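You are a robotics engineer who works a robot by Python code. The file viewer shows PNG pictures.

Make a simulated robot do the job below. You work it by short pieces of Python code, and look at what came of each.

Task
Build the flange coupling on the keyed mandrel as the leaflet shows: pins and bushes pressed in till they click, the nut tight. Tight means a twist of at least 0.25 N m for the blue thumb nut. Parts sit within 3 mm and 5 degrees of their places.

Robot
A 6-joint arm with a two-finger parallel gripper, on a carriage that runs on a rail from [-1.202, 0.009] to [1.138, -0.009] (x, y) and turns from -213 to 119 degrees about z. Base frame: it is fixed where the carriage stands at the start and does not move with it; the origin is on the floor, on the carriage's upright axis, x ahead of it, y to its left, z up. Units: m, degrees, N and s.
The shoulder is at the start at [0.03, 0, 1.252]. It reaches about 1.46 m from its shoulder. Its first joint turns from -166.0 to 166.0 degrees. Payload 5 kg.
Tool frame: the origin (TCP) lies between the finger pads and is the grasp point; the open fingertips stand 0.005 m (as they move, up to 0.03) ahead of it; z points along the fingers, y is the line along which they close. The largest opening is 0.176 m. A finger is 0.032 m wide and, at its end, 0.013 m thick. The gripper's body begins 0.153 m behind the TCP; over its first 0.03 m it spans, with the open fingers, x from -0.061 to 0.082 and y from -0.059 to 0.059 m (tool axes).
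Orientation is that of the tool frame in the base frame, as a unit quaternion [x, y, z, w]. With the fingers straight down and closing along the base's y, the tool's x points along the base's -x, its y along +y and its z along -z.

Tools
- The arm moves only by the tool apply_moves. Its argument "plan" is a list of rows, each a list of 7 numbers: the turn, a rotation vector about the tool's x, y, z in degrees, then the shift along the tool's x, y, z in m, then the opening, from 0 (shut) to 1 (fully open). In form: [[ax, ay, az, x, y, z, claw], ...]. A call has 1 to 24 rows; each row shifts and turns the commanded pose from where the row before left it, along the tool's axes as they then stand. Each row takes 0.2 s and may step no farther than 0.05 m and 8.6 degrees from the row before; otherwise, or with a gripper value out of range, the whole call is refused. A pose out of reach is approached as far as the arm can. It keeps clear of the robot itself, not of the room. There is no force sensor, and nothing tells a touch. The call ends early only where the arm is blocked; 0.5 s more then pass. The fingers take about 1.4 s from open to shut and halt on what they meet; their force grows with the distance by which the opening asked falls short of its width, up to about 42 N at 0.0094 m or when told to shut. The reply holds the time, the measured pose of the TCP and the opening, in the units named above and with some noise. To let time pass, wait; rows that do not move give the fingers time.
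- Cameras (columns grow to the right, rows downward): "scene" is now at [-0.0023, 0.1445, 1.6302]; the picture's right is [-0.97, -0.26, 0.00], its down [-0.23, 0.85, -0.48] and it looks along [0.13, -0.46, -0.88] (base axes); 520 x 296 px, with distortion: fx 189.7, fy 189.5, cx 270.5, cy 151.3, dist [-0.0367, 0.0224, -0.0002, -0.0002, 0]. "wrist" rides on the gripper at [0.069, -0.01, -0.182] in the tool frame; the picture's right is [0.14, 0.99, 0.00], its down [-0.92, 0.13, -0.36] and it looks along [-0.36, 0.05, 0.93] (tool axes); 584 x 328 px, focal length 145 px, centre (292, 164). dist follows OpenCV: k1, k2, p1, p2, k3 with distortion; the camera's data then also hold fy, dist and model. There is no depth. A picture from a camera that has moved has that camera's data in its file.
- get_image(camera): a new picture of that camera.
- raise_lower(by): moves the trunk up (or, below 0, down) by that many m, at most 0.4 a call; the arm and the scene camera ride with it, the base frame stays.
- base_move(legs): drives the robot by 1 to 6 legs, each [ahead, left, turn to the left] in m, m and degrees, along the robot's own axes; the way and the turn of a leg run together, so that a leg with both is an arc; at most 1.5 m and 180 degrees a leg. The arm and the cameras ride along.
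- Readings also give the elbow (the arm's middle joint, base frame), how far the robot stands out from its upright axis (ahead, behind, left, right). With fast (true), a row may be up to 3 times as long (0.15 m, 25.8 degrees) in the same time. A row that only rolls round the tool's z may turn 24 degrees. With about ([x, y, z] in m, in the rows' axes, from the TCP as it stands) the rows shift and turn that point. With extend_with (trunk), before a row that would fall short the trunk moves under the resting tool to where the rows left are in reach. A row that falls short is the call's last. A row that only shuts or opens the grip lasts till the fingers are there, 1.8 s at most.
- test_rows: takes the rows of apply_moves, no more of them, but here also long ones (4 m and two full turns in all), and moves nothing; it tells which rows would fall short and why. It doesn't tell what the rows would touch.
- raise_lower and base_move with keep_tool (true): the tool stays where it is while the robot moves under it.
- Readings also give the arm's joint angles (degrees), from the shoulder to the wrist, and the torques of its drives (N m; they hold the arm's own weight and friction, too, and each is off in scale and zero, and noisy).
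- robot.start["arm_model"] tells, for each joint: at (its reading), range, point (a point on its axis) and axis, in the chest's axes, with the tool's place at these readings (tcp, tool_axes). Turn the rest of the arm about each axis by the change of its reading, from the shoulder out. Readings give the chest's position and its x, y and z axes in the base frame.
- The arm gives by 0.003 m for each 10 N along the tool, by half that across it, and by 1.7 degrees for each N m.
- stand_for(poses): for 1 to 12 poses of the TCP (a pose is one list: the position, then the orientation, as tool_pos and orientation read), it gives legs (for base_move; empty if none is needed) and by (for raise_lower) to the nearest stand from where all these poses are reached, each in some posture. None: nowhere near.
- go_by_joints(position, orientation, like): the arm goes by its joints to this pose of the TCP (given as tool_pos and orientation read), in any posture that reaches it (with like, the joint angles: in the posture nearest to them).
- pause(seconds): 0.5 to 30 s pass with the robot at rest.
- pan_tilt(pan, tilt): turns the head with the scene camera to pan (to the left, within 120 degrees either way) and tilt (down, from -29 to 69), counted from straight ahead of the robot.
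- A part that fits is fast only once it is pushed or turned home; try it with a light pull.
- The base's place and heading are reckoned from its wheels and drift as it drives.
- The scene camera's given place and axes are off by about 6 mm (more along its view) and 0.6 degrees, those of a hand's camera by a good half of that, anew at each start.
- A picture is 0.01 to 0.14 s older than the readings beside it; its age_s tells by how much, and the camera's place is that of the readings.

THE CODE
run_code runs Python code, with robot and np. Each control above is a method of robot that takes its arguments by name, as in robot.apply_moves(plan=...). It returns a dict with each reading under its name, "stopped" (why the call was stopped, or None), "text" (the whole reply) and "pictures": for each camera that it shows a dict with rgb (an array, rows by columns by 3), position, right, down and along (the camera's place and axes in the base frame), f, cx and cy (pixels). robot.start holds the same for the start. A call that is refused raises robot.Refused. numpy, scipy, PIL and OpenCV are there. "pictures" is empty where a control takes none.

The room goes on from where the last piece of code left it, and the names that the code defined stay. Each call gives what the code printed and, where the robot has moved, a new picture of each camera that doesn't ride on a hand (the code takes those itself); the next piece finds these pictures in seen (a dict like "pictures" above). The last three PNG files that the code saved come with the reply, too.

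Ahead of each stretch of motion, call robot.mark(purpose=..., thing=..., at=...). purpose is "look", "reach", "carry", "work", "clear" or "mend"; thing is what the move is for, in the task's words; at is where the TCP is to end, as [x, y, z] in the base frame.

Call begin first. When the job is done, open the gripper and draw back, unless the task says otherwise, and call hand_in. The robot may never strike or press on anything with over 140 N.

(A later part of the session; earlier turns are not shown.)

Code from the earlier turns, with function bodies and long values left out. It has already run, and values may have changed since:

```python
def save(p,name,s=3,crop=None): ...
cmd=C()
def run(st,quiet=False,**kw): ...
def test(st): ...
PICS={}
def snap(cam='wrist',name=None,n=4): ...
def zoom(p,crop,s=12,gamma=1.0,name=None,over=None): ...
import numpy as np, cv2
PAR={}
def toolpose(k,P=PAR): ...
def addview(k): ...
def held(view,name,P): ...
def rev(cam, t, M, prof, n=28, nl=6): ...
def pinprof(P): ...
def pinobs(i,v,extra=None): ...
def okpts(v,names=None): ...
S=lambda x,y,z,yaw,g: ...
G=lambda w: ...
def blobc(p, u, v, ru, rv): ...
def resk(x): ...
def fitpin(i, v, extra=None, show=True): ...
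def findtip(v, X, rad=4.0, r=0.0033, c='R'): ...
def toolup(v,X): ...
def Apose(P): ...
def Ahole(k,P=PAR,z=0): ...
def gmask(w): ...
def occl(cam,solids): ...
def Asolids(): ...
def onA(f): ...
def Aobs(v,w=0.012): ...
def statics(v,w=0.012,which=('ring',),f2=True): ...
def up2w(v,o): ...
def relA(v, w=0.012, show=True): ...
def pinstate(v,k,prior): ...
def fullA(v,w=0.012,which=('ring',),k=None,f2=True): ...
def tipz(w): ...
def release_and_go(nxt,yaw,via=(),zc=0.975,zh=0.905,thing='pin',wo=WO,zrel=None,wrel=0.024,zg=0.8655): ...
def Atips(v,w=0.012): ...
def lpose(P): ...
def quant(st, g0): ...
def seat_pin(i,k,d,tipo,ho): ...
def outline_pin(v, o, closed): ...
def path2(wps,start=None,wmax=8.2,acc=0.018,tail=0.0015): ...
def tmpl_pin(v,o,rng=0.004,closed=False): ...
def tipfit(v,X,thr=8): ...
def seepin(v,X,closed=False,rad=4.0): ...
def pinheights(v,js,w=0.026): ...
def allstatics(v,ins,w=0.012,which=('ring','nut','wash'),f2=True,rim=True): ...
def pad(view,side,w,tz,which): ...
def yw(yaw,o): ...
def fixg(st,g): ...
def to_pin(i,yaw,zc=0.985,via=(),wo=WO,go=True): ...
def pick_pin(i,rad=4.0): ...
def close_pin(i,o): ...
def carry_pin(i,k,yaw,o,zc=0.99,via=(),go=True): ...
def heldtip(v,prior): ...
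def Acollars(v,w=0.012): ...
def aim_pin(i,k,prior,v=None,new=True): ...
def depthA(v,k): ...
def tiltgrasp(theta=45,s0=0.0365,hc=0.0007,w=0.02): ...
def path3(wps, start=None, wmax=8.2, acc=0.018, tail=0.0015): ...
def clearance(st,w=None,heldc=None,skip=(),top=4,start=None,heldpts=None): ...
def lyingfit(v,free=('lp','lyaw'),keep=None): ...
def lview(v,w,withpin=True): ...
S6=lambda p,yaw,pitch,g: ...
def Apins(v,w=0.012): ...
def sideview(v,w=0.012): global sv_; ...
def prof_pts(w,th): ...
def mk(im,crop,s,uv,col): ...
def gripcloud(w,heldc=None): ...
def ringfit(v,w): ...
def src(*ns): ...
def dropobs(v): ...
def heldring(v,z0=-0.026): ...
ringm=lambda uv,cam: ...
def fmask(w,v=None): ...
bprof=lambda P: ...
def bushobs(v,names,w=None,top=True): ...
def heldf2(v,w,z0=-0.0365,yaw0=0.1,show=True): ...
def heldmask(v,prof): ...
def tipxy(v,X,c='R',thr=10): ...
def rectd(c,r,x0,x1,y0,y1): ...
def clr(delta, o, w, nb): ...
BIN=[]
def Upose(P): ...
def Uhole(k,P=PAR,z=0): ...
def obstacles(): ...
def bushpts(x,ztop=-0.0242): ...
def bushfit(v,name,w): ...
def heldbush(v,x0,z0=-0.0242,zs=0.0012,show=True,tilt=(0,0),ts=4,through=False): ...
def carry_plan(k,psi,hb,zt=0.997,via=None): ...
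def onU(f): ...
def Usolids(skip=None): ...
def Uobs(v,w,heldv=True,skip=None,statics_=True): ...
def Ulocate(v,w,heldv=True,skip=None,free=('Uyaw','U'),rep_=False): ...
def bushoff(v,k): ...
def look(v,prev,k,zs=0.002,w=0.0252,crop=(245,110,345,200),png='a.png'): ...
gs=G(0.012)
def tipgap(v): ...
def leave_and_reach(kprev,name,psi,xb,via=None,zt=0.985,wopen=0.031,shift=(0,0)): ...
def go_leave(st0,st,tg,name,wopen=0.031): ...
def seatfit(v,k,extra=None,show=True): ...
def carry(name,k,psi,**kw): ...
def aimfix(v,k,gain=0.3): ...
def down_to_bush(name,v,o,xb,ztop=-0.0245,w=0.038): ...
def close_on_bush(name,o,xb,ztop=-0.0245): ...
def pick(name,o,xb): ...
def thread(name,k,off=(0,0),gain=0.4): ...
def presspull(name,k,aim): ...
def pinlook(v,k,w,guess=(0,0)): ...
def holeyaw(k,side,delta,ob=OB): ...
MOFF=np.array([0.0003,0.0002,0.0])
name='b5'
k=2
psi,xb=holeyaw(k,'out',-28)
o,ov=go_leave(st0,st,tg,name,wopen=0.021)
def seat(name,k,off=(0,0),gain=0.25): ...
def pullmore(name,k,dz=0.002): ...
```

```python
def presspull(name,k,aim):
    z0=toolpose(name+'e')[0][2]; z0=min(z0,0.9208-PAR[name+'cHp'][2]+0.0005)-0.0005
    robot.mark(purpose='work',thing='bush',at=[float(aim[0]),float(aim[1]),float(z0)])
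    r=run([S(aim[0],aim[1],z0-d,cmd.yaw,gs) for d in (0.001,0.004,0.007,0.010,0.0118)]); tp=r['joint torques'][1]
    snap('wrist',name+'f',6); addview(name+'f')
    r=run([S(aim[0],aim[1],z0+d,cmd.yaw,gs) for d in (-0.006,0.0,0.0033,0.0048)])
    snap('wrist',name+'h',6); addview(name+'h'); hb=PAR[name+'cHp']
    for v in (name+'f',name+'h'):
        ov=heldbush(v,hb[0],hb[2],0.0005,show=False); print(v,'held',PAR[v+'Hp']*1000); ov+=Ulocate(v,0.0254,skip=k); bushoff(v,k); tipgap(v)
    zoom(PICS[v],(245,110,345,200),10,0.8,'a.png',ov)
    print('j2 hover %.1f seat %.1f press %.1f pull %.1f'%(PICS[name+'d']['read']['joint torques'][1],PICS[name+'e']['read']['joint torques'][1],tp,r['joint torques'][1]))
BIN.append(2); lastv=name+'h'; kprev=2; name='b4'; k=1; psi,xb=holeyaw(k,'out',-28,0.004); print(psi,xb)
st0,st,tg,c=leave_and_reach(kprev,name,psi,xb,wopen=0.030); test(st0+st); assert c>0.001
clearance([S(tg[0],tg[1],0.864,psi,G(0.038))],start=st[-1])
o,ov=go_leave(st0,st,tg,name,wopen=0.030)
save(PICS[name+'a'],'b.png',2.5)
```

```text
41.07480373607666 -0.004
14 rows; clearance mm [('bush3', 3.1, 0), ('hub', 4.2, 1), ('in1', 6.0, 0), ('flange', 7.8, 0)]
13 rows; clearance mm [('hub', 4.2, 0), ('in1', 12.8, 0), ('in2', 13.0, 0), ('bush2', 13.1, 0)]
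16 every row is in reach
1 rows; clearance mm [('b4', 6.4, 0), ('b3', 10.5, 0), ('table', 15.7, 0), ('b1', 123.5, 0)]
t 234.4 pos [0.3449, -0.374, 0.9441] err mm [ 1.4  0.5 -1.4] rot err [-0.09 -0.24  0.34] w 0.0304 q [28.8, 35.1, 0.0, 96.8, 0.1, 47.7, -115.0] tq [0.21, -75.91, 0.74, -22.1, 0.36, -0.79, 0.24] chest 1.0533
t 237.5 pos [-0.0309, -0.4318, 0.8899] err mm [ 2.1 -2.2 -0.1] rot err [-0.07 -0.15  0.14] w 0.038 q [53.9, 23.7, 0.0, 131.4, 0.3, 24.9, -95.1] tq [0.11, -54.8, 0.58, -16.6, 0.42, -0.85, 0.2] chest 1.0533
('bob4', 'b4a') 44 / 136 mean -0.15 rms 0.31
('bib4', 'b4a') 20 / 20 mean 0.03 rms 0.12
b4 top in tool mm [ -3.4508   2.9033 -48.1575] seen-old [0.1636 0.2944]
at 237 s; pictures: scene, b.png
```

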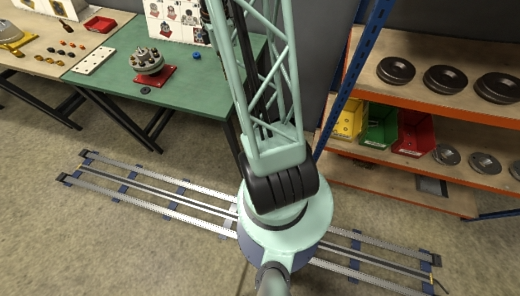

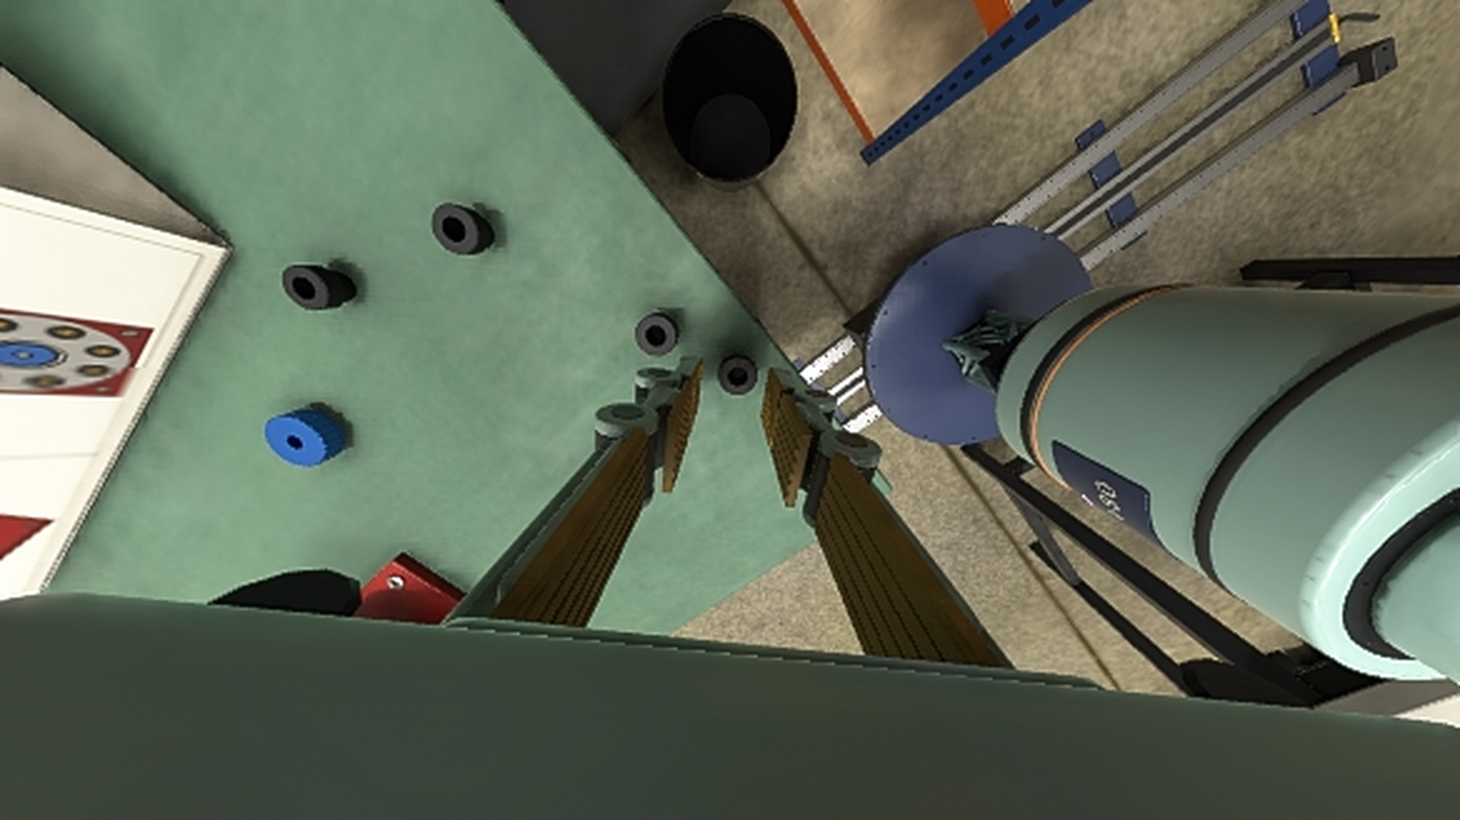

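```python
def down_to_bush(name,v,o,xb,ztop=-0.0245,w=0.038):
    want=np.array([xb,0,ztop]); d=up2w(v,o-want)
    true_now=np.array([*PAR[name],0.8403])-up2w(v,o); err=true_now-cmd.p
    tgt=cmd.p+d+0.2*(err-MOFF); print('err now',err*1000,'shift',(tgt-cmd.p)*1000)
    st=fixg(path2([(tgt[0],tgt[1],tgt[2]+0.010,cmd.yaw,cmd.g,0.016,0.004),(*tgt,cmd.yaw,cmd.g,0.012,0)]),cmd.g)
    c=clearance(st); assert c>0.002
    run(st); v2=name+'b'; snap('wrist',v2,4); addview(v2); return bushfit(v2,name,w)
pick(name,o,xb)
carry(name,k,psi,zt=1.003,via=(0.17,-0.385))
```

```text
err now [ 1.6994 -2.3414 -1.5338] shift [ -1.1708   2.0382 -23.9672]
3 rows; clearance mm [('b4', 4.0, 2), ('b3', 12.7, 1), ('table', 17.7, 2), ('b1', 126.3, 2)]
t 238.2 pos [-0.0323, -0.4289, 0.8635] err mm [ 1.9 -1.3 -2.5] rot err [ 0.04 -0.11  0.14] w 0.038 q [53.8, 25.8, 0.0, 132.6, 0.3, 21.6, -95.0] tq [0.11, -54.75, 0.94, -15.59, 0.34, -1.0, 0.3] chest 1.0533
('bob4', 'b4b') 40 / 136 mean -0.04 rms 0.27
('bib4', 'b4b') 20 / 20 mean 0.04 rms 0.11
b4 top in tool mm [ -4.1067   0.038  -22.8384] seen-old [0.761  0.4934]
t 239.5 pos [-0.032, -0.4289, 0.8634] err mm [ 2.2 -1.3 -2.6] rot err [ 0.04 -0.11  0.14] w 0.0251 q [53.8, 25.8, 0.0, 132.6, 0.4, 21.6, -95.1] tq [0.81, -54.45, -0.32, -14.93, 0.3, -0.77, 0.32] chest 1.0533
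b4cHp [-0.00419, -6e-05, -0.02275] +- [0.0002, 0.00012, 0.00049]
b4cHtilt [-0.00192, 0.62555] +- [0.29873, 1.67421]
('Ho', 'b4c') 13 / 136 mean 0.14 rms 0.29
('Hi', 'b4c') 24 / 24 mean -0.05 rms 0.13
('Ht', 'b4c') 9 / 9 mean 0.26 rms 0.30
17 rows; clearance mm [('in1', 7.0, 16), ('hub', 10.7, 16), ('stud', 17.6, 12), ('b3', 19.0, 0)]
t 243.1 pos [0.3878, -0.3711, 0.9761] err mm [1.5 0.7 0.3] rot err [-0.03 -0.25  0.14] w 0.0251 q [27.2, 36.5, 0.0, 89.5, 0.2, 53.9, -68.2] tq [1.15, -77.88, 0.09, -24.16, 0.27, -0.76, 0.11] chest 1.0533
b4dHp [-0.00458, -9e-05, -0.02264] +- [0.00035, 0.00016, 0.00095]
b4dHtilt [0.01419, -1.26835] +- [0.29932, 1.98726]
('Ho', 'b4d') 12 / 136 mean 0.02 rms 0.17
('Hi', 'b4d') 17 / 24 mean -0.16 rms 0.28
('Ht', 'b4d') 5 / 9 mean 0.03 rms 0.38
Uyaw [24.0687] +- [0.09303]
U [0.36461, -0.42306] +- [0.0002, 0.0002]
b4d tool [ 0.3877 -0.3708  0.9754] -cmd mm [ 1.43  1.03 -0.35] rot [ 0.01 -0.18  0.18]
bush top [ 0.3844 -0.3739  0.9527] bottom [ 0.3849 -0.3736  0.9308] top-hole mm [ 1.2498  0.5977 42.5475] bottom-hole [ 1.6797  0.9266 20.5542]
at 243 s; pictures: scene, b.png, a.png
```

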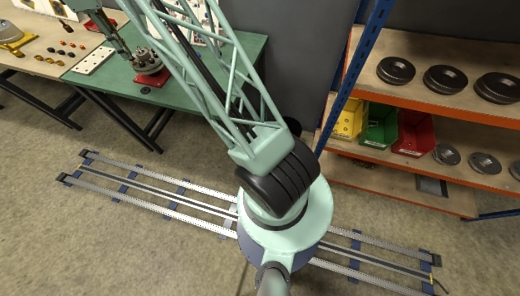

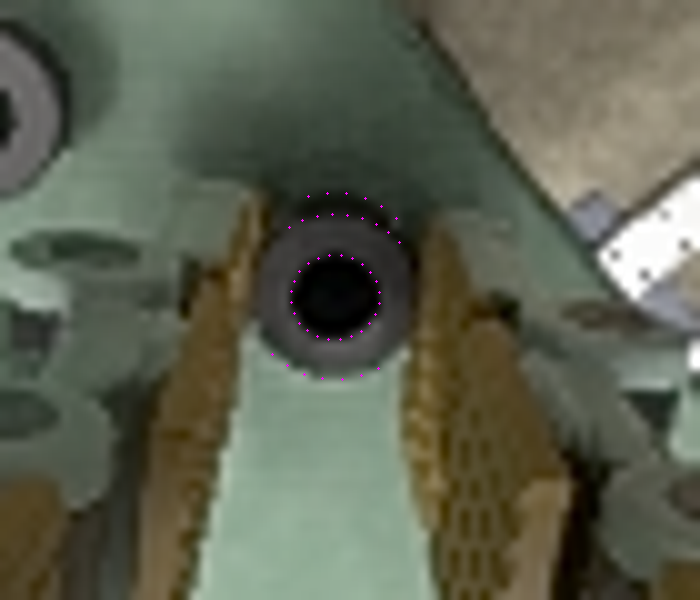

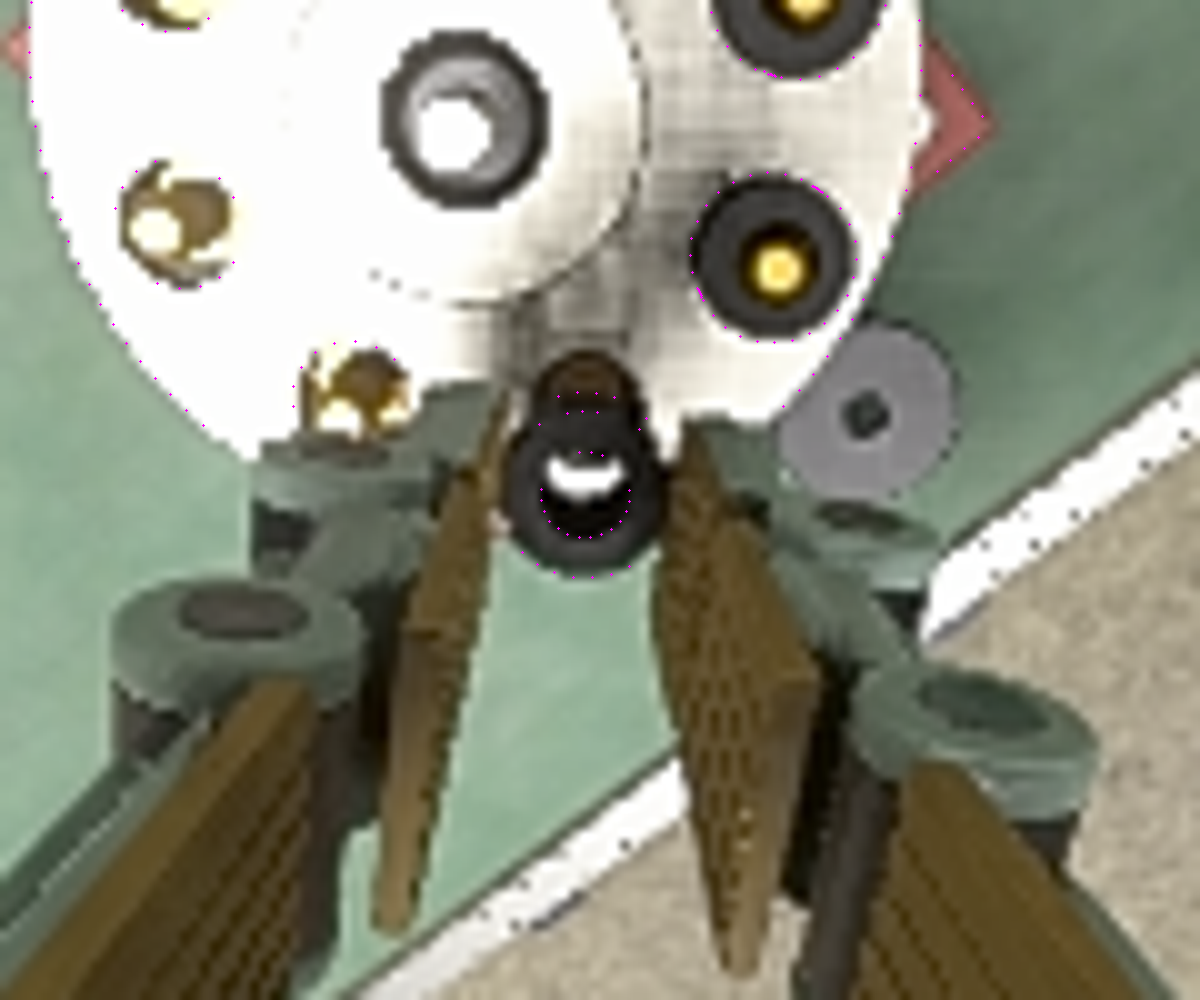

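```python
aim=seat(name,k)
```

```text
shift [-0.9661 -0.3907]
7 rows; clearance mm [('flange', 3.3, 6), ('bush2', 5.2, 4), ('hub', 7.0, 1), ('in0', 8.2, 4)]
t 244.7 pos [0.3869, -0.3727, 0.9462] err mm [ 1.6 -0.5  2.6] rot err [-0.07 -0.15  0.14] w 0.0251 q [27.3, 37.9, 0.0, 91.0, 0.1, 51.1, -68.3] tq [0.53, -70.79, 0.13, -20.38, 0.26, -0.7, 0.13] chest 1.0534
b4eHp [-0.00395, 2e-05, -0.02275] +- [0.00021, 0.00014, 0.00049]
b4eHtilt [0.00478, 3.75137] +- [0.2987, 1.4823]
('Ho', 'b4e') 14 / 136 mean 0.20 rms 0.30
('Hi', 'b4e') 18 / 24 mean -0.22 rms 0.25
('Ht', 'b4e') 9 / 9 mean -0.11 rms 0.24
Uyaw [23.95261] +- [0.08854]
U [0.36463, -0.42294] +- [0.0002, 0.00019]
b4e tool [ 0.3861 -0.3715  0.9451] -cmd mm [0.72 0.7  1.52] rot [-0.02 -0.16  0.16]
bush top [ 0.3831 -0.3741  0.9223] bottom [ 0.3821 -0.3751  0.9004] top-hole mm [-0.1643  0.2751 12.1109] bottom-hole [-1.1856 -0.6794 -9.8446]
tip over top mm 3.7  side -0.23 n 16
t 246.0 pos [0.3872, -0.3718, 0.9447] err mm [ 1.9  0.4 12.9] rot err [-0.21 -0.08  0.04] w 0.0251 q [27.2, 38.0, 0.0, 90.9, -0.3, 51.0, -67.8] tq [3.33, -47.0, 0.14, -14.3, -0.09, -2.67, 0.24] chest 1.0519
t 247.0 pos [0.3868, -0.3735, 0.9462] err mm [ 1.5 -1.3 -2.2] rot err [ 0.3  -0.13  0.04] w 0.0251 q [27.4, 37.9, 0.0, 90.7, 0.3, 51.4, -68.5] tq [-0.2, -81.82, 0.16, -22.91, 0.8, -0.6, 0.29] chest 1.0535
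b4f held [ -3.8372   0.0517 -22.7357]
Uyaw [23.55144] +- [0.08895]
U [0.36446, -0.42318] +- [0.0002, 0.00021]
b4f tool [ 0.3864 -0.3717  0.9439] -cmd mm [ 1.02  0.57 12.15] rot [-0.2  -0.13  0.12]
bush top [ 0.3835 -0.3742  0.9212] bottom [ 0.3822 -0.3755  0.8992] top-hole mm [ 0.0169  0.5507 10.9691] bottom-hole [ -1.2877  -0.7057 -10.9562]
tip over top mm 3.1  side 0.06 n 16
b4h held [ -4.022    0.1418 -22.754 ]
Uyaw [23.41075] +- [0.08846]
U [0.36449, -0.42328] +- [0.0002, 0.0002]
b4h tool [ 0.3865 -0.3722  0.945 ] -cmd mm [ 1.12 -0.   -3.35] rot [ 0.24 -0.02  0.16]
bush top [ 0.3834 -0.3747  0.9222] bottom [ 0.3827 -0.3751  0.9003] top-hole mm [-0.2654  0.2461 12.0392] bottom-hole [-0.8908 -0.2106 -9.9472]
tip over top mm 4.5  side 0.23 n 16
j2 hover -77.9 seat -70.8 press -47.0 pull -81.8
at 247 s; pictures: scene, a.png
```

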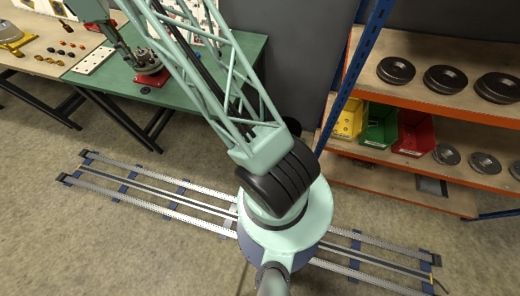

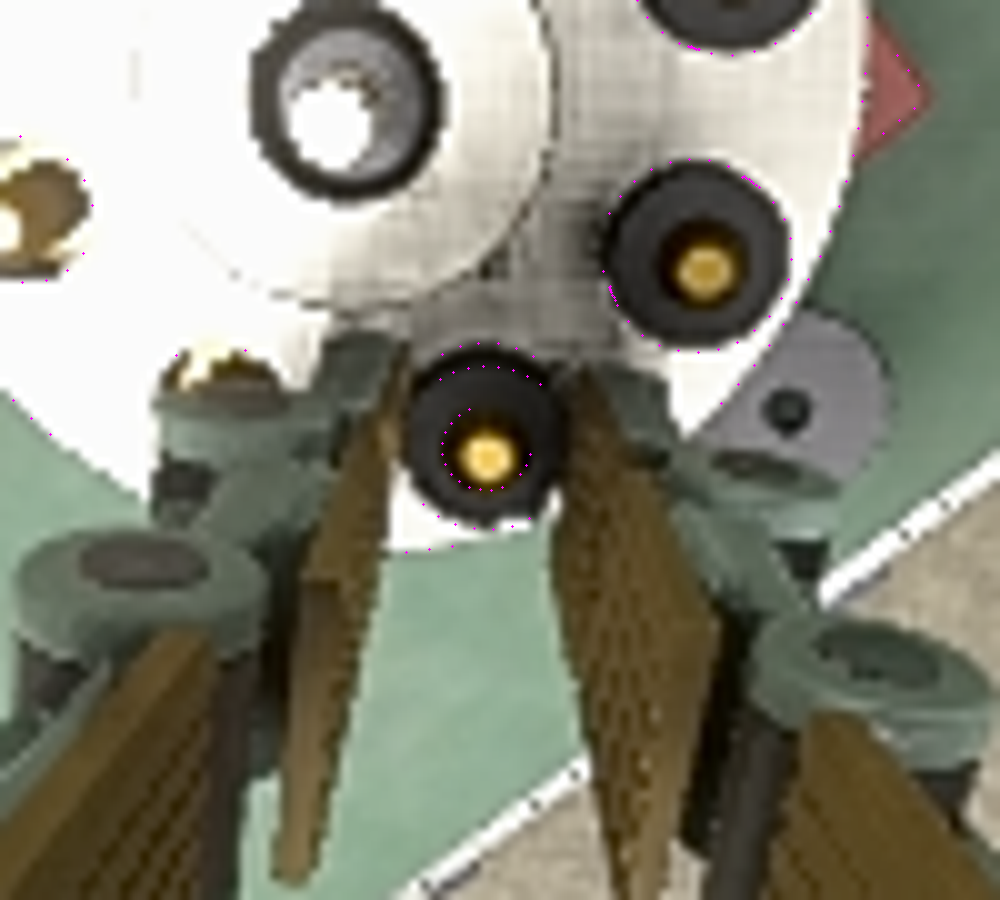

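```python
pullmore(name,k)
```

```text
t 247.4 pos [0.3864, -0.3731, 0.9464] err mm [ 1.1 -0.9 -4. ] rot err [ 0.15 -0.07  0.29] w 0.0251 q [27.4, 37.8, 0.0, 90.9, 0.3, 51.3, -68.6] tq [-1.22, -86.47, 0.37, -23.8, 0.86, -0.43, 0.28] chest 1.0536
b4h held [ -3.8784   0.0738 -22.7443]
Uyaw [23.73745] +- [0.08823]
U [0.36446, -0.42305] +- [0.0002, 0.0002]
b4h tool [ 0.3861 -0.3719  0.9452] -cmd mm [ 0.78  0.37 -5.14] rot [0.18 0.01 0.3 ]
bush top [ 0.3832 -0.3743  0.9225] bottom [ 0.3819 -0.3754  0.9005] top-hole mm [-0.1581  0.2922 12.2599] bottom-hole [-1.4696 -0.7744 -9.6751]
tip over top mm 3.7  side -0.29 n 16
at 247 s; pictures: scene
```

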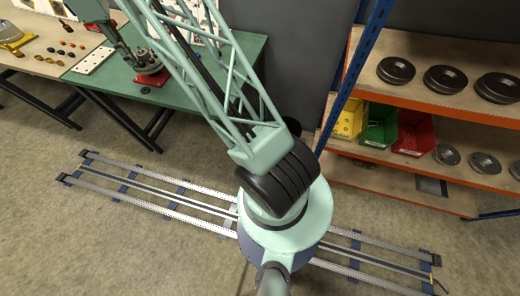

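```python
def presspull(name,k,aim):
    z0=toolpose(name+'e')[0][2]-0.0005
    robot.mark(purpose='work',thing='bush',at=[float(aim[0]),float(aim[1]),float(z0)])
    r=run([S(aim[0],aim[1],z0-d,cmd.yaw,gs) for d in (0.0015,0.0045,0.0075,0.0105,0.012)]); tp=r['joint torques'][1]
    snap('wrist',name+'f',6); addview(name+'f')
    r=run([S(aim[0],aim[1],z0+d,cmd.yaw,gs) for d in (-0.006,0.0,0.0035,0.0053)])
    snap('wrist',name+'h',6); addview(name+'h'); hb=PAR[name+'cHp']
    for v in (name+'f',name+'h'):
        ov=heldbush(v,hb[0],hb[2],0.0005,show=False); print(v,'held',PAR[v+'Hp']*1000); ov+=Ulocate(v,0.0254,skip=k); bushoff(v,k); tipgap(v)
    zoom(PICS[v],(245,110,345,200),10,0.8,'a.png',ov)
    print('j2 hover %.1f seat %.1f press %.1f pull %.1f'%(PICS[name+'d']['read']['joint torques'][1],PICS[name+'e']['read']['joint torques'][1],tp,r['joint torques'][1]))
BIN.append(1); lastv=name+'h'; kprev=1; name='b3'; k=0; psi,xb=holeyaw(k,'out',-28,0.004); print(psi,xb)
st0,st,tg,c=leave_and_reach(kprev,name,psi,xb,wopen=0.030,zt=1.003); test(st0+st); assert c>0.002
clearance([S(tg[0],tg[1],0.864,psi,G(0.038))],start=st[-1])
o,ov=go_leave(st0,st,tg,name,wopen=0.030)
save(PICS[name+'a'],'b.png',2.5)
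```

```text
-4.262550793667714 -0.004
15 rows; clearance mm [('bush2', 5.1, 0), ('in0', 6.1, 0), ('hub', 7.0, 0), ('flange', 7.3, 0)]
14 rows; clearance mm [('hub', 7.0, 0), ('stud', 11.4, 2), ('in0', 12.9, 0), ('bush1', 14.0, 0)]
17 every row is in reach
1 rows; clearance mm [('b3', 6.2, 0), ('table', 15.7, 0), ('b1', 67.2, 0), ('b2', 151.7, 0)]
t 248.2 pos [0.3865, -0.3713, 0.9427] err mm [ 1.2  0.9 -2.2] rot err [-0.25  0.03  0.25] w 0.03 q [27.2, 37.9, 0.0, 91.1, -0.2, 50.8, -68.0] tq [0.82, -80.49, 0.27, -22.13, 0.43, -0.87, 0.23] chest 1.0537
t 251.7 pos [-0.0078, -0.4869, 0.888] err mm [ 2.8 -1.3 -2. ] rot err [0.   0.11 0.13] w 0.038 q [55.2, 26.8, 0.0, 124.5, -0.1, 28.7, -50.5] tq [0.15, -59.48, 0.17, -17.91, 0.19, -0.98, 0.24] chest 1.0537
('bob3', 'b3a') 44 / 136 mean -0.05 rms 0.16
('bib3', 'b3a') 20 / 20 mean 0.08 rms 0.14
b3 top in tool mm [ -5.4801   1.4595 -47.2828] seen-old [0.5638 0.6007]
at 252 s; pictures: scene, b.png
```

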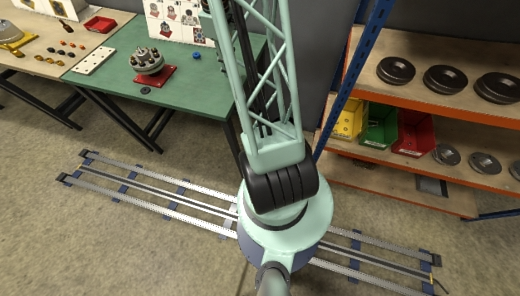

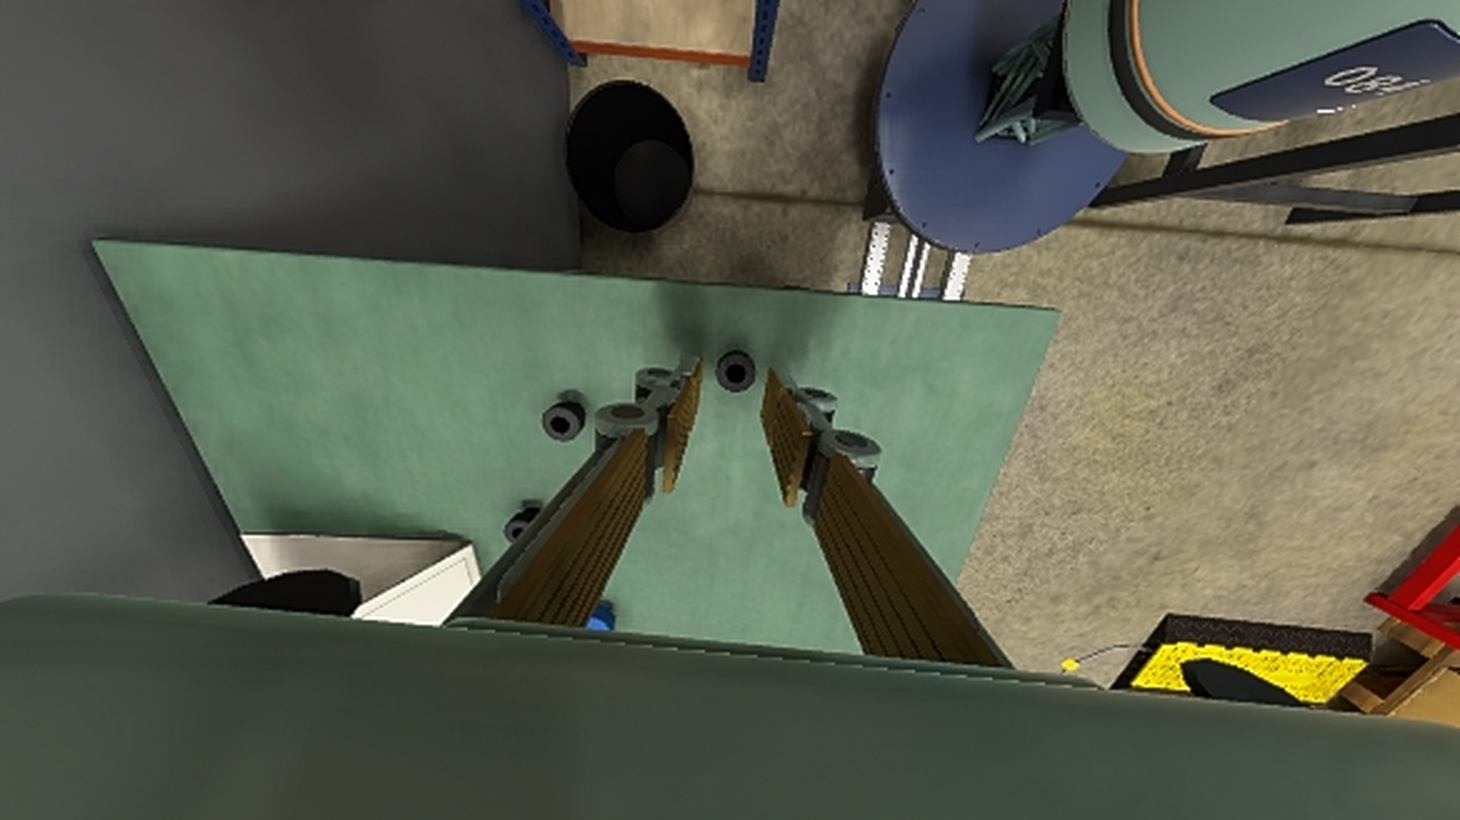

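```python
pick(name,o,xb)
carry(name,k,psi,zt=1.022)
```

```text
err now [ 1.7773 -1.3726 -2.43  ] shift [ -1.1259   1.2561 -23.2652]
3 rows; clearance mm [('b3', 5.5, 2), ('table', 18.4, 2), ('b1', 69.8, 2), ('b2', 154.0, 2)]
t 252.5 pos [-0.0112, -0.4841, 0.8644] err mm [ 0.5  0.3 -2.3] rot err [0.   0.11 0.13] w 0.038 q [55.3, 28.6, 0.0, 125.5, -0.1, 26.0, -50.5] tq [0.85, -59.85, 1.13, -16.07, 0.33, -0.93, 0.41] chest 1.0537
('bob3', 'b3b') 44 / 136 mean -0.08 rms 0.21
('bib3', 'b3b') 20 / 20 mean 0.01 rms 0.10
b3 top in tool mm [ -3.4      0.1391 -24.4038] seen-old [0.016  1.5957]
t 253.3 pos [-0.0112, -0.4841, 0.8642] err mm [ 0.5  0.3 -2.5] rot err [0.   0.11 0.13] w 0.0252 q [55.2, 28.6, 0.0, 125.5, -0.1, 25.9, -50.5] tq [1.12, -60.47, 0.93, -17.4, 0.39, -0.65, 0.32] chest 1.0537
b3cHp [-0.00329, -4e-05, -0.02421] +- [0.0002, 0.00012, 0.00049]
b3cHtilt [-0.00223, 0.47698] +- [0.29774, 1.57214]
('Ho', 'b3c') 14 / 136 mean 0.13 rms 0.30
('Hi', 'b3c') 24 / 24 mean 0.01 rms 0.11
('Ht', 'b3c') 9 / 9 mean 0.03 rms 0.14
19 rows; clearance mm [('in0', 7.0, 18), ('hub', 11.0, 18), ('stud', 12.8, 12), ('bush1', 20.3, 18)]
t 257.4 pos [0.4179, -0.4032, 0.9754] err mm [ 2.9 -0.7 -1.8] rot err [0.   0.11 0.13] w 0.0252 q [28.1, 39.8, 0.0, 82.7, 0.0, 57.6, -23.5] tq [1.19, -85.07, 0.6, -24.18, 0.38, -0.93, 0.32] chest 1.0537
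b3dHp [-0.00345, 4e-05, -0.02424] +- [0.00038, 0.00016, 0.00095]
b3dHtilt [0.01114, -0.46121] +- [0.2993, 2.31998]
('Ho', 'b3d') 14 / 136 mean -0.02 rms 0.45
('Hi', 'b3d') 14 / 24 mean -0.13 rms 0.17
('Ht', 'b3d') 7 / 9 mean 0.14 rms 0.41
Uyaw [23.9347] +- [0.07434]
U [0.36448, -0.42299] +- [0.00018, 0.0002]
b3d tool [ 0.4178 -0.4024  0.9755] -cmd mm [ 2.79  0.14 -1.71] rot [-0.03  0.09  0.15]
bush top [ 0.4144 -0.4021  0.9513] bottom [ 0.4145 -0.4021  0.9293] top-hole mm [ 2.348  -0.2109 41.0622] bottom-hole [ 2.4898 -0.2314 19.0627]
at 257 s; pictures: scene, b.png, a.png
```

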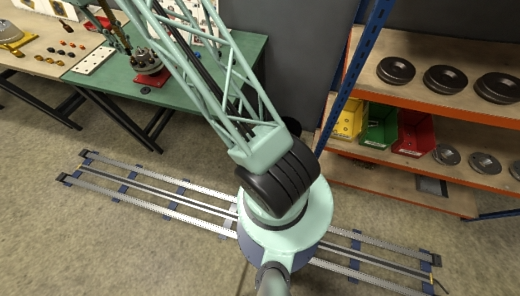

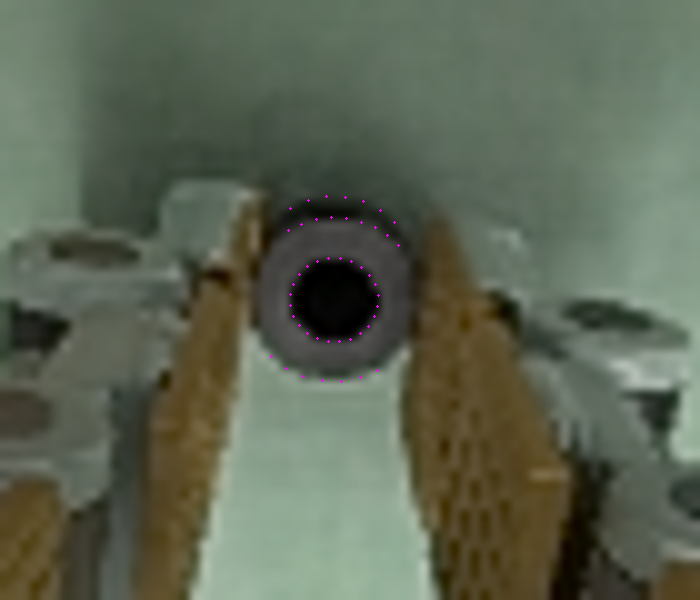

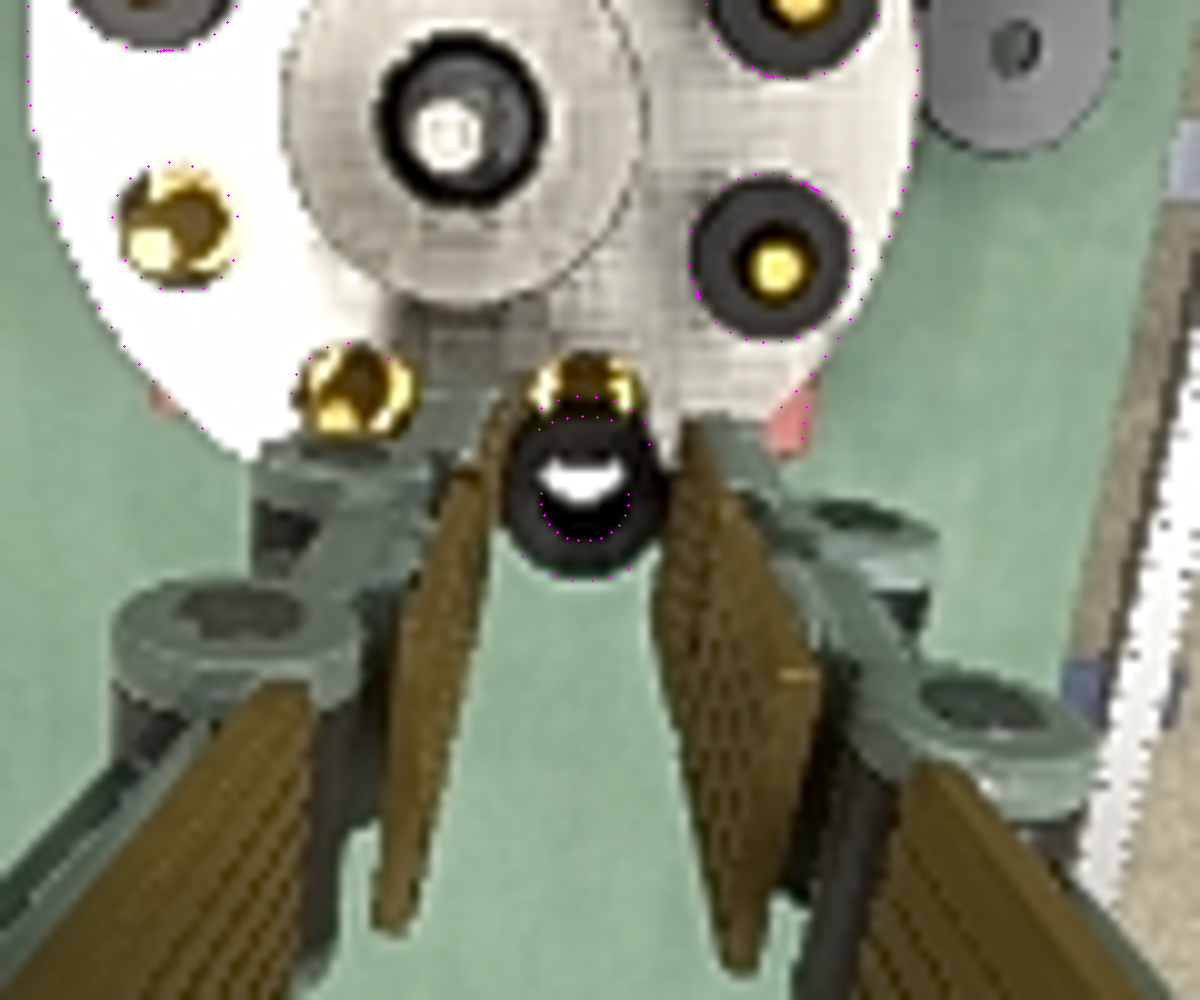

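```python
aim=seat(name,k,gain=0.3)
```

```text
shift [-1.602   0.1926]
7 rows; clearance mm [('bush1', 3.7, 5), ('flange', 4.8, 6), ('hub', 5.3, 1), ('in7', 7.7, 4)]
t 259.2 pos [0.4164, -0.4018, 0.9466] err mm [3.  0.5 1.6] rot err [0.   0.11 0.13] w 0.0252 q [28.2, 41.0, 0.0, 84.3, 0.0, 54.8, -23.6] tq [1.34, -75.51, 0.16, -20.81, 0.33, -1.04, 0.19] chest 1.0538
b3eHp [-0.0032, 0.00013, -0.02421] +- [0.00022, 0.00014, 0.00049]
b3eHtilt [0.00529, 1.33385] +- [0.29808, 1.69522]
('Ho', 'b3e') 14 / 136 mean 0.11 rms 0.19
('Hi', 'b3e') 18 / 24 mean -0.16 rms 0.20
('Ht', 'b3e') 8 / 9 mean -0.12 rms 0.15
Uyaw [23.94703] +- [0.06979]
U [0.3645, -0.42311] +- [0.00018, 0.00021]
b3e tool [ 0.4155 -0.402   0.9455] -cmd mm [2.1  0.34 0.5 ] rot [0.04 0.16 0.15]
bush top [ 0.4123 -0.4016  0.9213] bottom [ 0.4117 -0.4016  0.8993] top-hole mm [ 0.2713  0.3948 11.1156] bottom-hole [ -0.3008   0.4485 -10.8769]
tip over top mm 2.5  side 0.12 n 16
Traceback (most recent call last):
  File "code171", line 2, in <module>
    aim=seat(name,k,gain=0.3)
  File "code163", line 5, in seat
    assert t[2]<0.9228 and dtau<9 and np.linalg.norm((t-Uhole(k))[:2])<0.0018,'not down at the seat'
           ^^^^^^^^^^^^^^^^^^^^^^^^^^^^^^^^^^^^^^^^^^^^^^^^^^^^^^^^^^^^^^^^^^
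AssertionError: not down at the seat
at 259 s; pictures: scene, a.png
```

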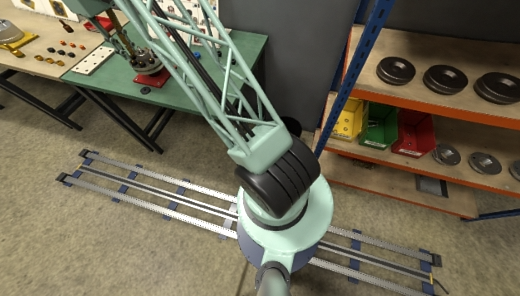

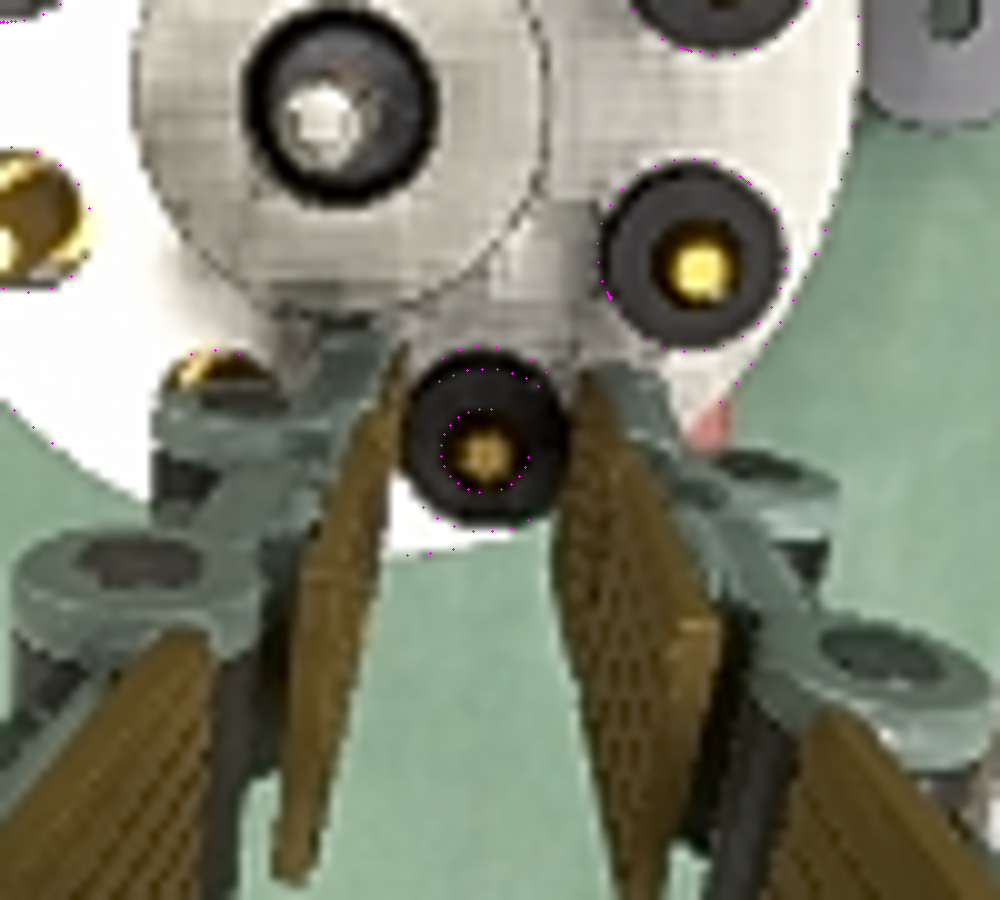

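```python
def presspull(name,k,aim):
    z0=toolpose(name+'e')[0][2]; lever=np.hypot(aim[0]+0.35,aim[1])
    dtau=PICS[name+'e']['read']['joint torques'][1]-PICS[name+'d']['read']['joint torques'][1]
    zfree=cmd.p[2]+0.7*dtau/lever*0.0003+0.3*(z0-cmd.p[2]); print('no-load aim',zfree)
    robot.mark(purpose='work',thing='bush',at=[float(aim[0]),float(aim[1]),float(z0)])
    r=run([S(aim[0],aim[1],z,cmd.yaw,gs) for z in np.r_[np.linspace(cmd.p[2]-0.0015,zfree-0.012,4),zfree-0.0132]]); tp=r['joint torques'][1]
    snap('wrist',name+'f',6); addview(name+'f')
    r=run([S(aim[0],aim[1],zfree+d,cmd.yaw,gs) for d in (-0.007,-0.001,0.0025,0.0042)])
    snap('wrist',name+'h',6); addview(name+'h'); hb=PAR[name+'cHp']
    for v in (name+'f',name+'h'):
        ov=heldbush(v,hb[0],hb[2],0.0005,show=False); print(v,'held',PAR[v+'Hp']*1000); ov+=Ulocate(v,0.0254,skip=k); bushoff(v,k); tipgap(v)
    zoom(PICS[v],(245,110,345,200),10,0.8,'a.png',ov)
    print('j2 hover %.1f seat %.1f press %.1f pull %.1f'%(PICS[name+'d']['read']['joint torques'][1],PICS[name+'e']['read']['joint torques'][1],tp,r['joint torques'][1]))
def seat(name,k,off=(0,0),gain=0.25):
    aim,zs=thread(name,k,off,gain)
    t,R=held(name+'e',name+'eH',PAR); dtau=PICS[name+'e']['read']['joint torques'][1]-PICS[name+'d']['read']['joint torques'][1]
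    assert t[2]<0.9228 and dtau<14 and np.linalg.norm((t-Uhole(k))[:2])<0.0018,'not down at the seat'
    presspull(name,k,aim); return aim
aim=cmd.p[:2].copy(); presspull(name,k,aim)
```

```text
no-load aim 0.9474893294836806
t 260.4 pos [0.415, -0.4016, 0.9461] err mm [ 1.6  0.7 11.8] rot err [-0.22  0.12 -0.09] w 0.0252 q [28.1, 41.0, 0.0, 84.4, -0.3, 54.5, -23.2] tq [1.56, -55.39, 0.15, -14.49, 0.2, -1.65, 0.19] chest 1.0532
t 261.7 pos [0.4139, -0.4008, 0.9501] err mm [ 0.5  1.5 -1.6] rot err [-0.34  0.01  0.02] w 0.0252 q [28.0, 40.5, 0.0, 84.7, -0.4, 54.6, -23.1] tq [-0.28, -82.39, 0.02, -22.83, 0.79, -0.56, 0.25] chest 1.0526
b3f held [ -3.1226   0.0889 -24.1913]
Uyaw [23.79588] +- [0.07128]
U [0.36453, -0.42323] +- [0.00018, 0.0002]
b3f tool [ 0.4157 -0.4021  0.9444] -cmd mm [ 2.28  0.25 10.1 ] rot [-0.31  0.01  0.04]
bush top [ 0.4126 -0.4019  0.9202] bottom [ 0.412  -0.402   0.8982] top-hole mm [ 0.505   0.3493 10.0017] bottom-hole [ -0.1351   0.2791 -11.9889]
tip over top mm 1.8  side 0.08 n 16
b3h held [ -3.341   -0.0458 -24.2637]
Uyaw [24.39746] +- [0.07121]
U [0.3646, -0.42296] +- [0.00018, 0.00021]
b3h tool [ 0.4153 -0.4009  0.9502] -cmd mm [ 1.83  1.47 -1.52] rot [-0.37 -0.    0.07]
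bush top [ 0.4119 -0.4008  0.9259] bottom [ 0.4118 -0.4009  0.9039] top-hole mm [-0.0107  0.662  15.7036] bottom-hole [-0.2087  0.5402 -6.2952]
tip over top mm -0.8  side -0.57 n 16
j2 hover -85.1 seat -75.5 press -55.4 pull -82.4
at 262 s; pictures: scene, a.png
```

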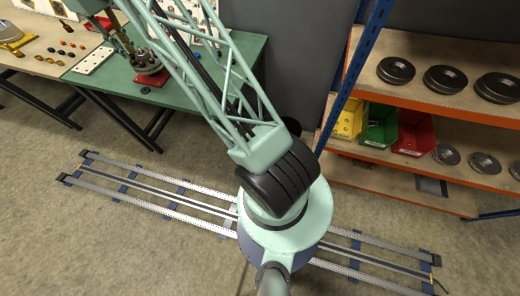

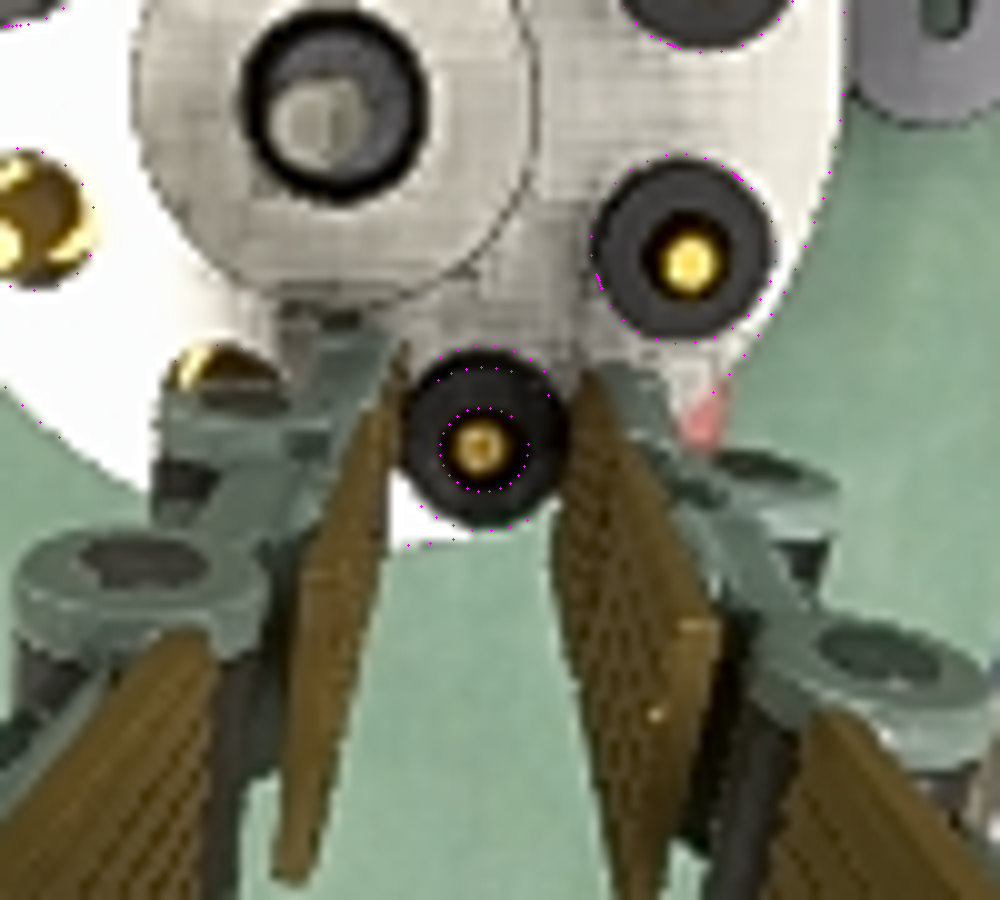

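```python
robot.mark(purpose='mend',thing='bush',at=[float(aim[0]),float(aim[1]),0.945])
st=fixg(path2([(aim[0],aim[1]-0.0005,0.9765,cmd.yaw,gs,0.009,0)]),gs)
r=run(st)
t=look(name+'d',name+'c',k,zs=0.001,crop=(235,105,355,205))
```

```text
t 262.8 pos [0.4152, -0.4014, 0.9756] err mm [ 1.8  1.4 -0.9] rot err [-0.23 -0.11  0.02] w 0.0252 q [28.1, 39.5, 0.0, 83.3, -0.2, 57.1, -23.5] tq [1.6, -81.84, -0.16, -23.62, 0.45, -1.03, 0.04] chest 1.0525
b3dHp [-0.00345, 0.00016, -0.02418] +- [0.00033, 0.00016, 0.00095]
b3dHtilt [0.00124, 0.58069] +- [0.29902, 1.76616]
('Ho', 'b3d') 13 / 136 mean 0.05 rms 0.18
('Hi', 'b3d') 17 / 24 mean -0.14 rms 0.20
('Ht', 'b3d') 6 / 9 mean -0.02 rms 0.23
Uyaw [24.30521] +- [0.07482]
U [0.36449, -0.42308] +- [0.00018, 0.0002]
b3d tool [ 0.4151 -0.4023  0.9749] -cmd mm [ 1.64  0.48 -1.62] rot [-0.14 -0.01  0.09]
bush top [ 0.4117 -0.402   0.9507] bottom [ 0.4114 -0.402   0.9287] top-hole mm [-0.2147 -0.3196 40.5003] bottom-hole [-0.4347 -0.358  18.5015]
at 263 s; pictures: scene, a.png
```

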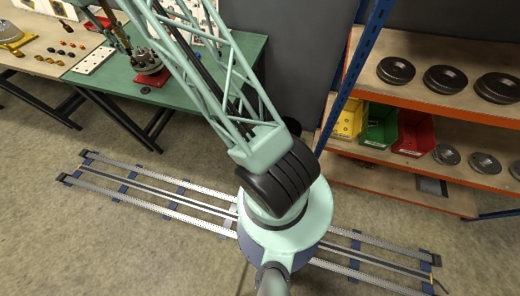

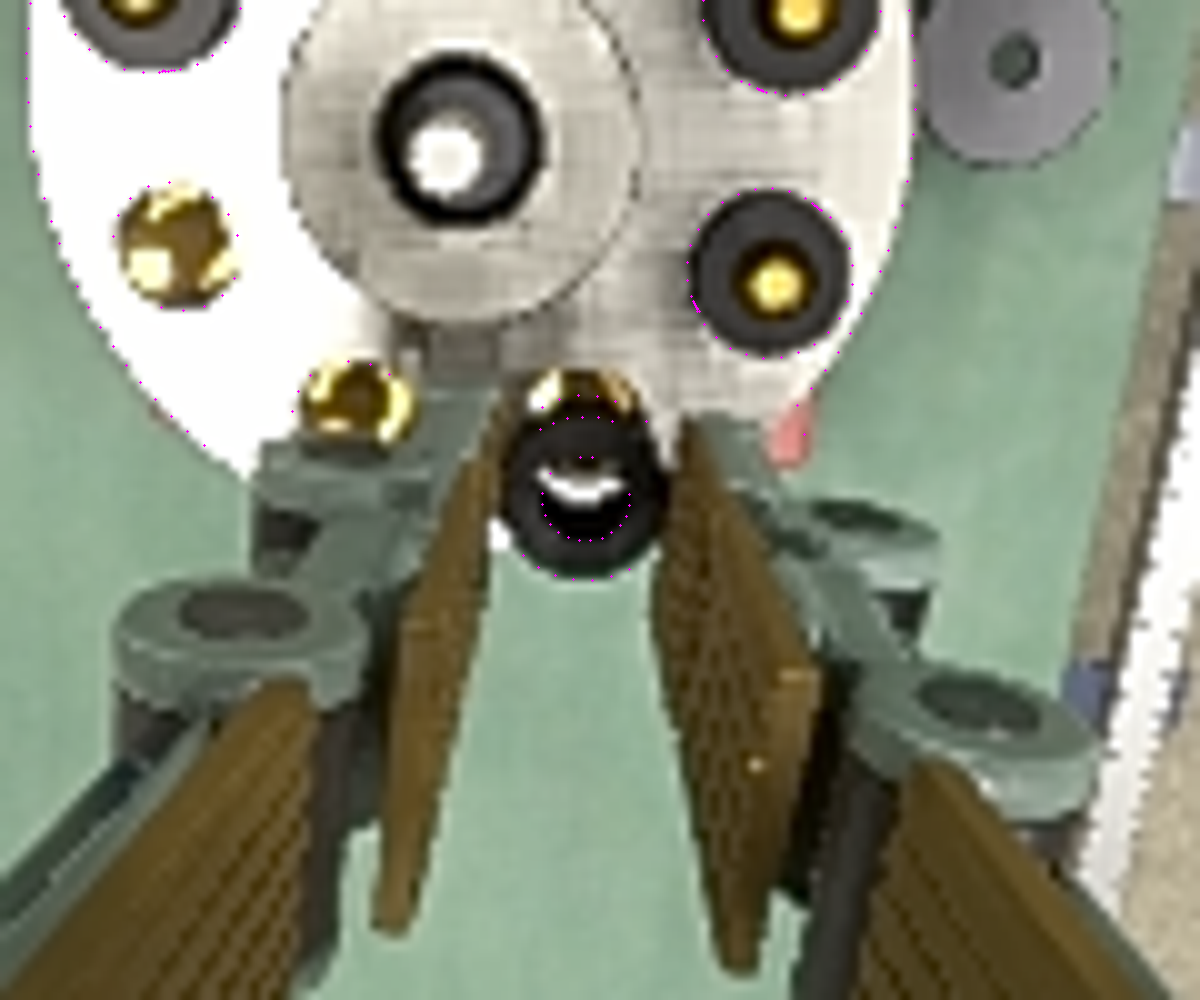

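```python
aim=cmd.p[:2]+np.array([0.0002,0.0002])
st=fixg(path2([(aim[0],aim[1],0.956,cmd.yaw,gs,0.007,0.002),(aim[0],aim[1],0.9465,cmd.yaw,gs,0.004,0)],tail=0),gs)
r=run(st); t=look(name+'e',name+'c',k,zs=0.0005); tipgap(name+'e'); assert t[2]<0.9228
r=run([S(aim[0],aim[1],z,cmd.yaw,gs) for z in (0.944,0.9405,0.937,0.934,0.932)])
t=look(name+'f',name+'c',k,zs=0.0005); tipgap(name+'f')
```

```text
t 264.3 pos [0.4153, -0.4016, 0.9458] err mm [ 1.7  1.  -0.7] rot err [0.23 0.11 0.02] w 0.0252 q [28.2, 41.0, 0.0, 84.3, 0.1, 54.9, -23.6] tq [1.75, -82.74, -0.26, -23.55, -0.32, -2.25, 0.13] chest 1.0525
b3eHp [-0.00318, 0.00013, -0.02422] +- [0.00022, 0.00014, 0.00049]
b3eHtilt [0.01807, 0.96708] +- [0.29822, 1.69857]
('Ho', 'b3e') 14 / 136 mean 0.11 rms 0.21
('Hi', 'b3e') 17 / 24 mean -0.14 rms 0.19
('Ht', 'b3e') 8 / 9 mean 0.04 rms 0.24
Uyaw [24.23644] +- [0.06978]
U [0.3645, -0.42304] +- [0.00017, 0.00021]
b3e tool [ 0.4155 -0.4019  0.9458] -cmd mm [ 1.82  0.76 -0.7 ] rot [0.2  0.21 0.08]
bush top [ 0.4122 -0.4014  0.9216] bottom [ 0.4118 -0.4013  0.8996] top-hole mm [ 0.3037  0.2749 11.3848] bottom-hole [ -0.147    0.3856 -10.6103]
tip over top mm 1.9  side -0.03 n 16
t 265.3 pos [0.4159, -0.4016, 0.9449] err mm [ 2.3  1.  12.9] rot err [-0.46 -0.1  -0.09] w 0.0252 q [28.1, 40.9, 0.0, 84.6, -0.3, 54.2, -23.3] tq [1.91, -51.8, -0.19, -12.17, -0.14, -1.71, 0.33] chest 1.0528
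b3fHp [-0.00302, 1e-05, -0.02419] +- [0.00023, 0.00018, 0.00049]
b3fHtilt [0.00906, 2.28861] +- [0.2983, 1.74801]
('Ho', 'b3f') 14 / 136 mean 0.14 rms 0.21
('Hi', 'b3f') 13 / 24 mean -0.23 rms 0.30
('Ht', 'b3f') 8 / 9 mean -0.18 rms 0.27
Uyaw [23.87458] +- [0.07095]
U [0.36446, -0.42317] +- [0.00017, 0.00021]
b3f tool [ 0.4155 -0.4018  0.9444] -cmd mm [ 1.87  0.78 12.35] rot [-0.43 -0.21  0.04]
bush top [ 0.4126 -0.4018  0.9201] bottom [ 0.4118 -0.4019  0.8982] top-hole mm [0.5723 0.3313 9.9451] bottom-hole [ -0.2228   0.2328 -12.0403]
tip over top mm 1.0  side 0.54 n 16
at 265 s; pictures: scene, a.png
```

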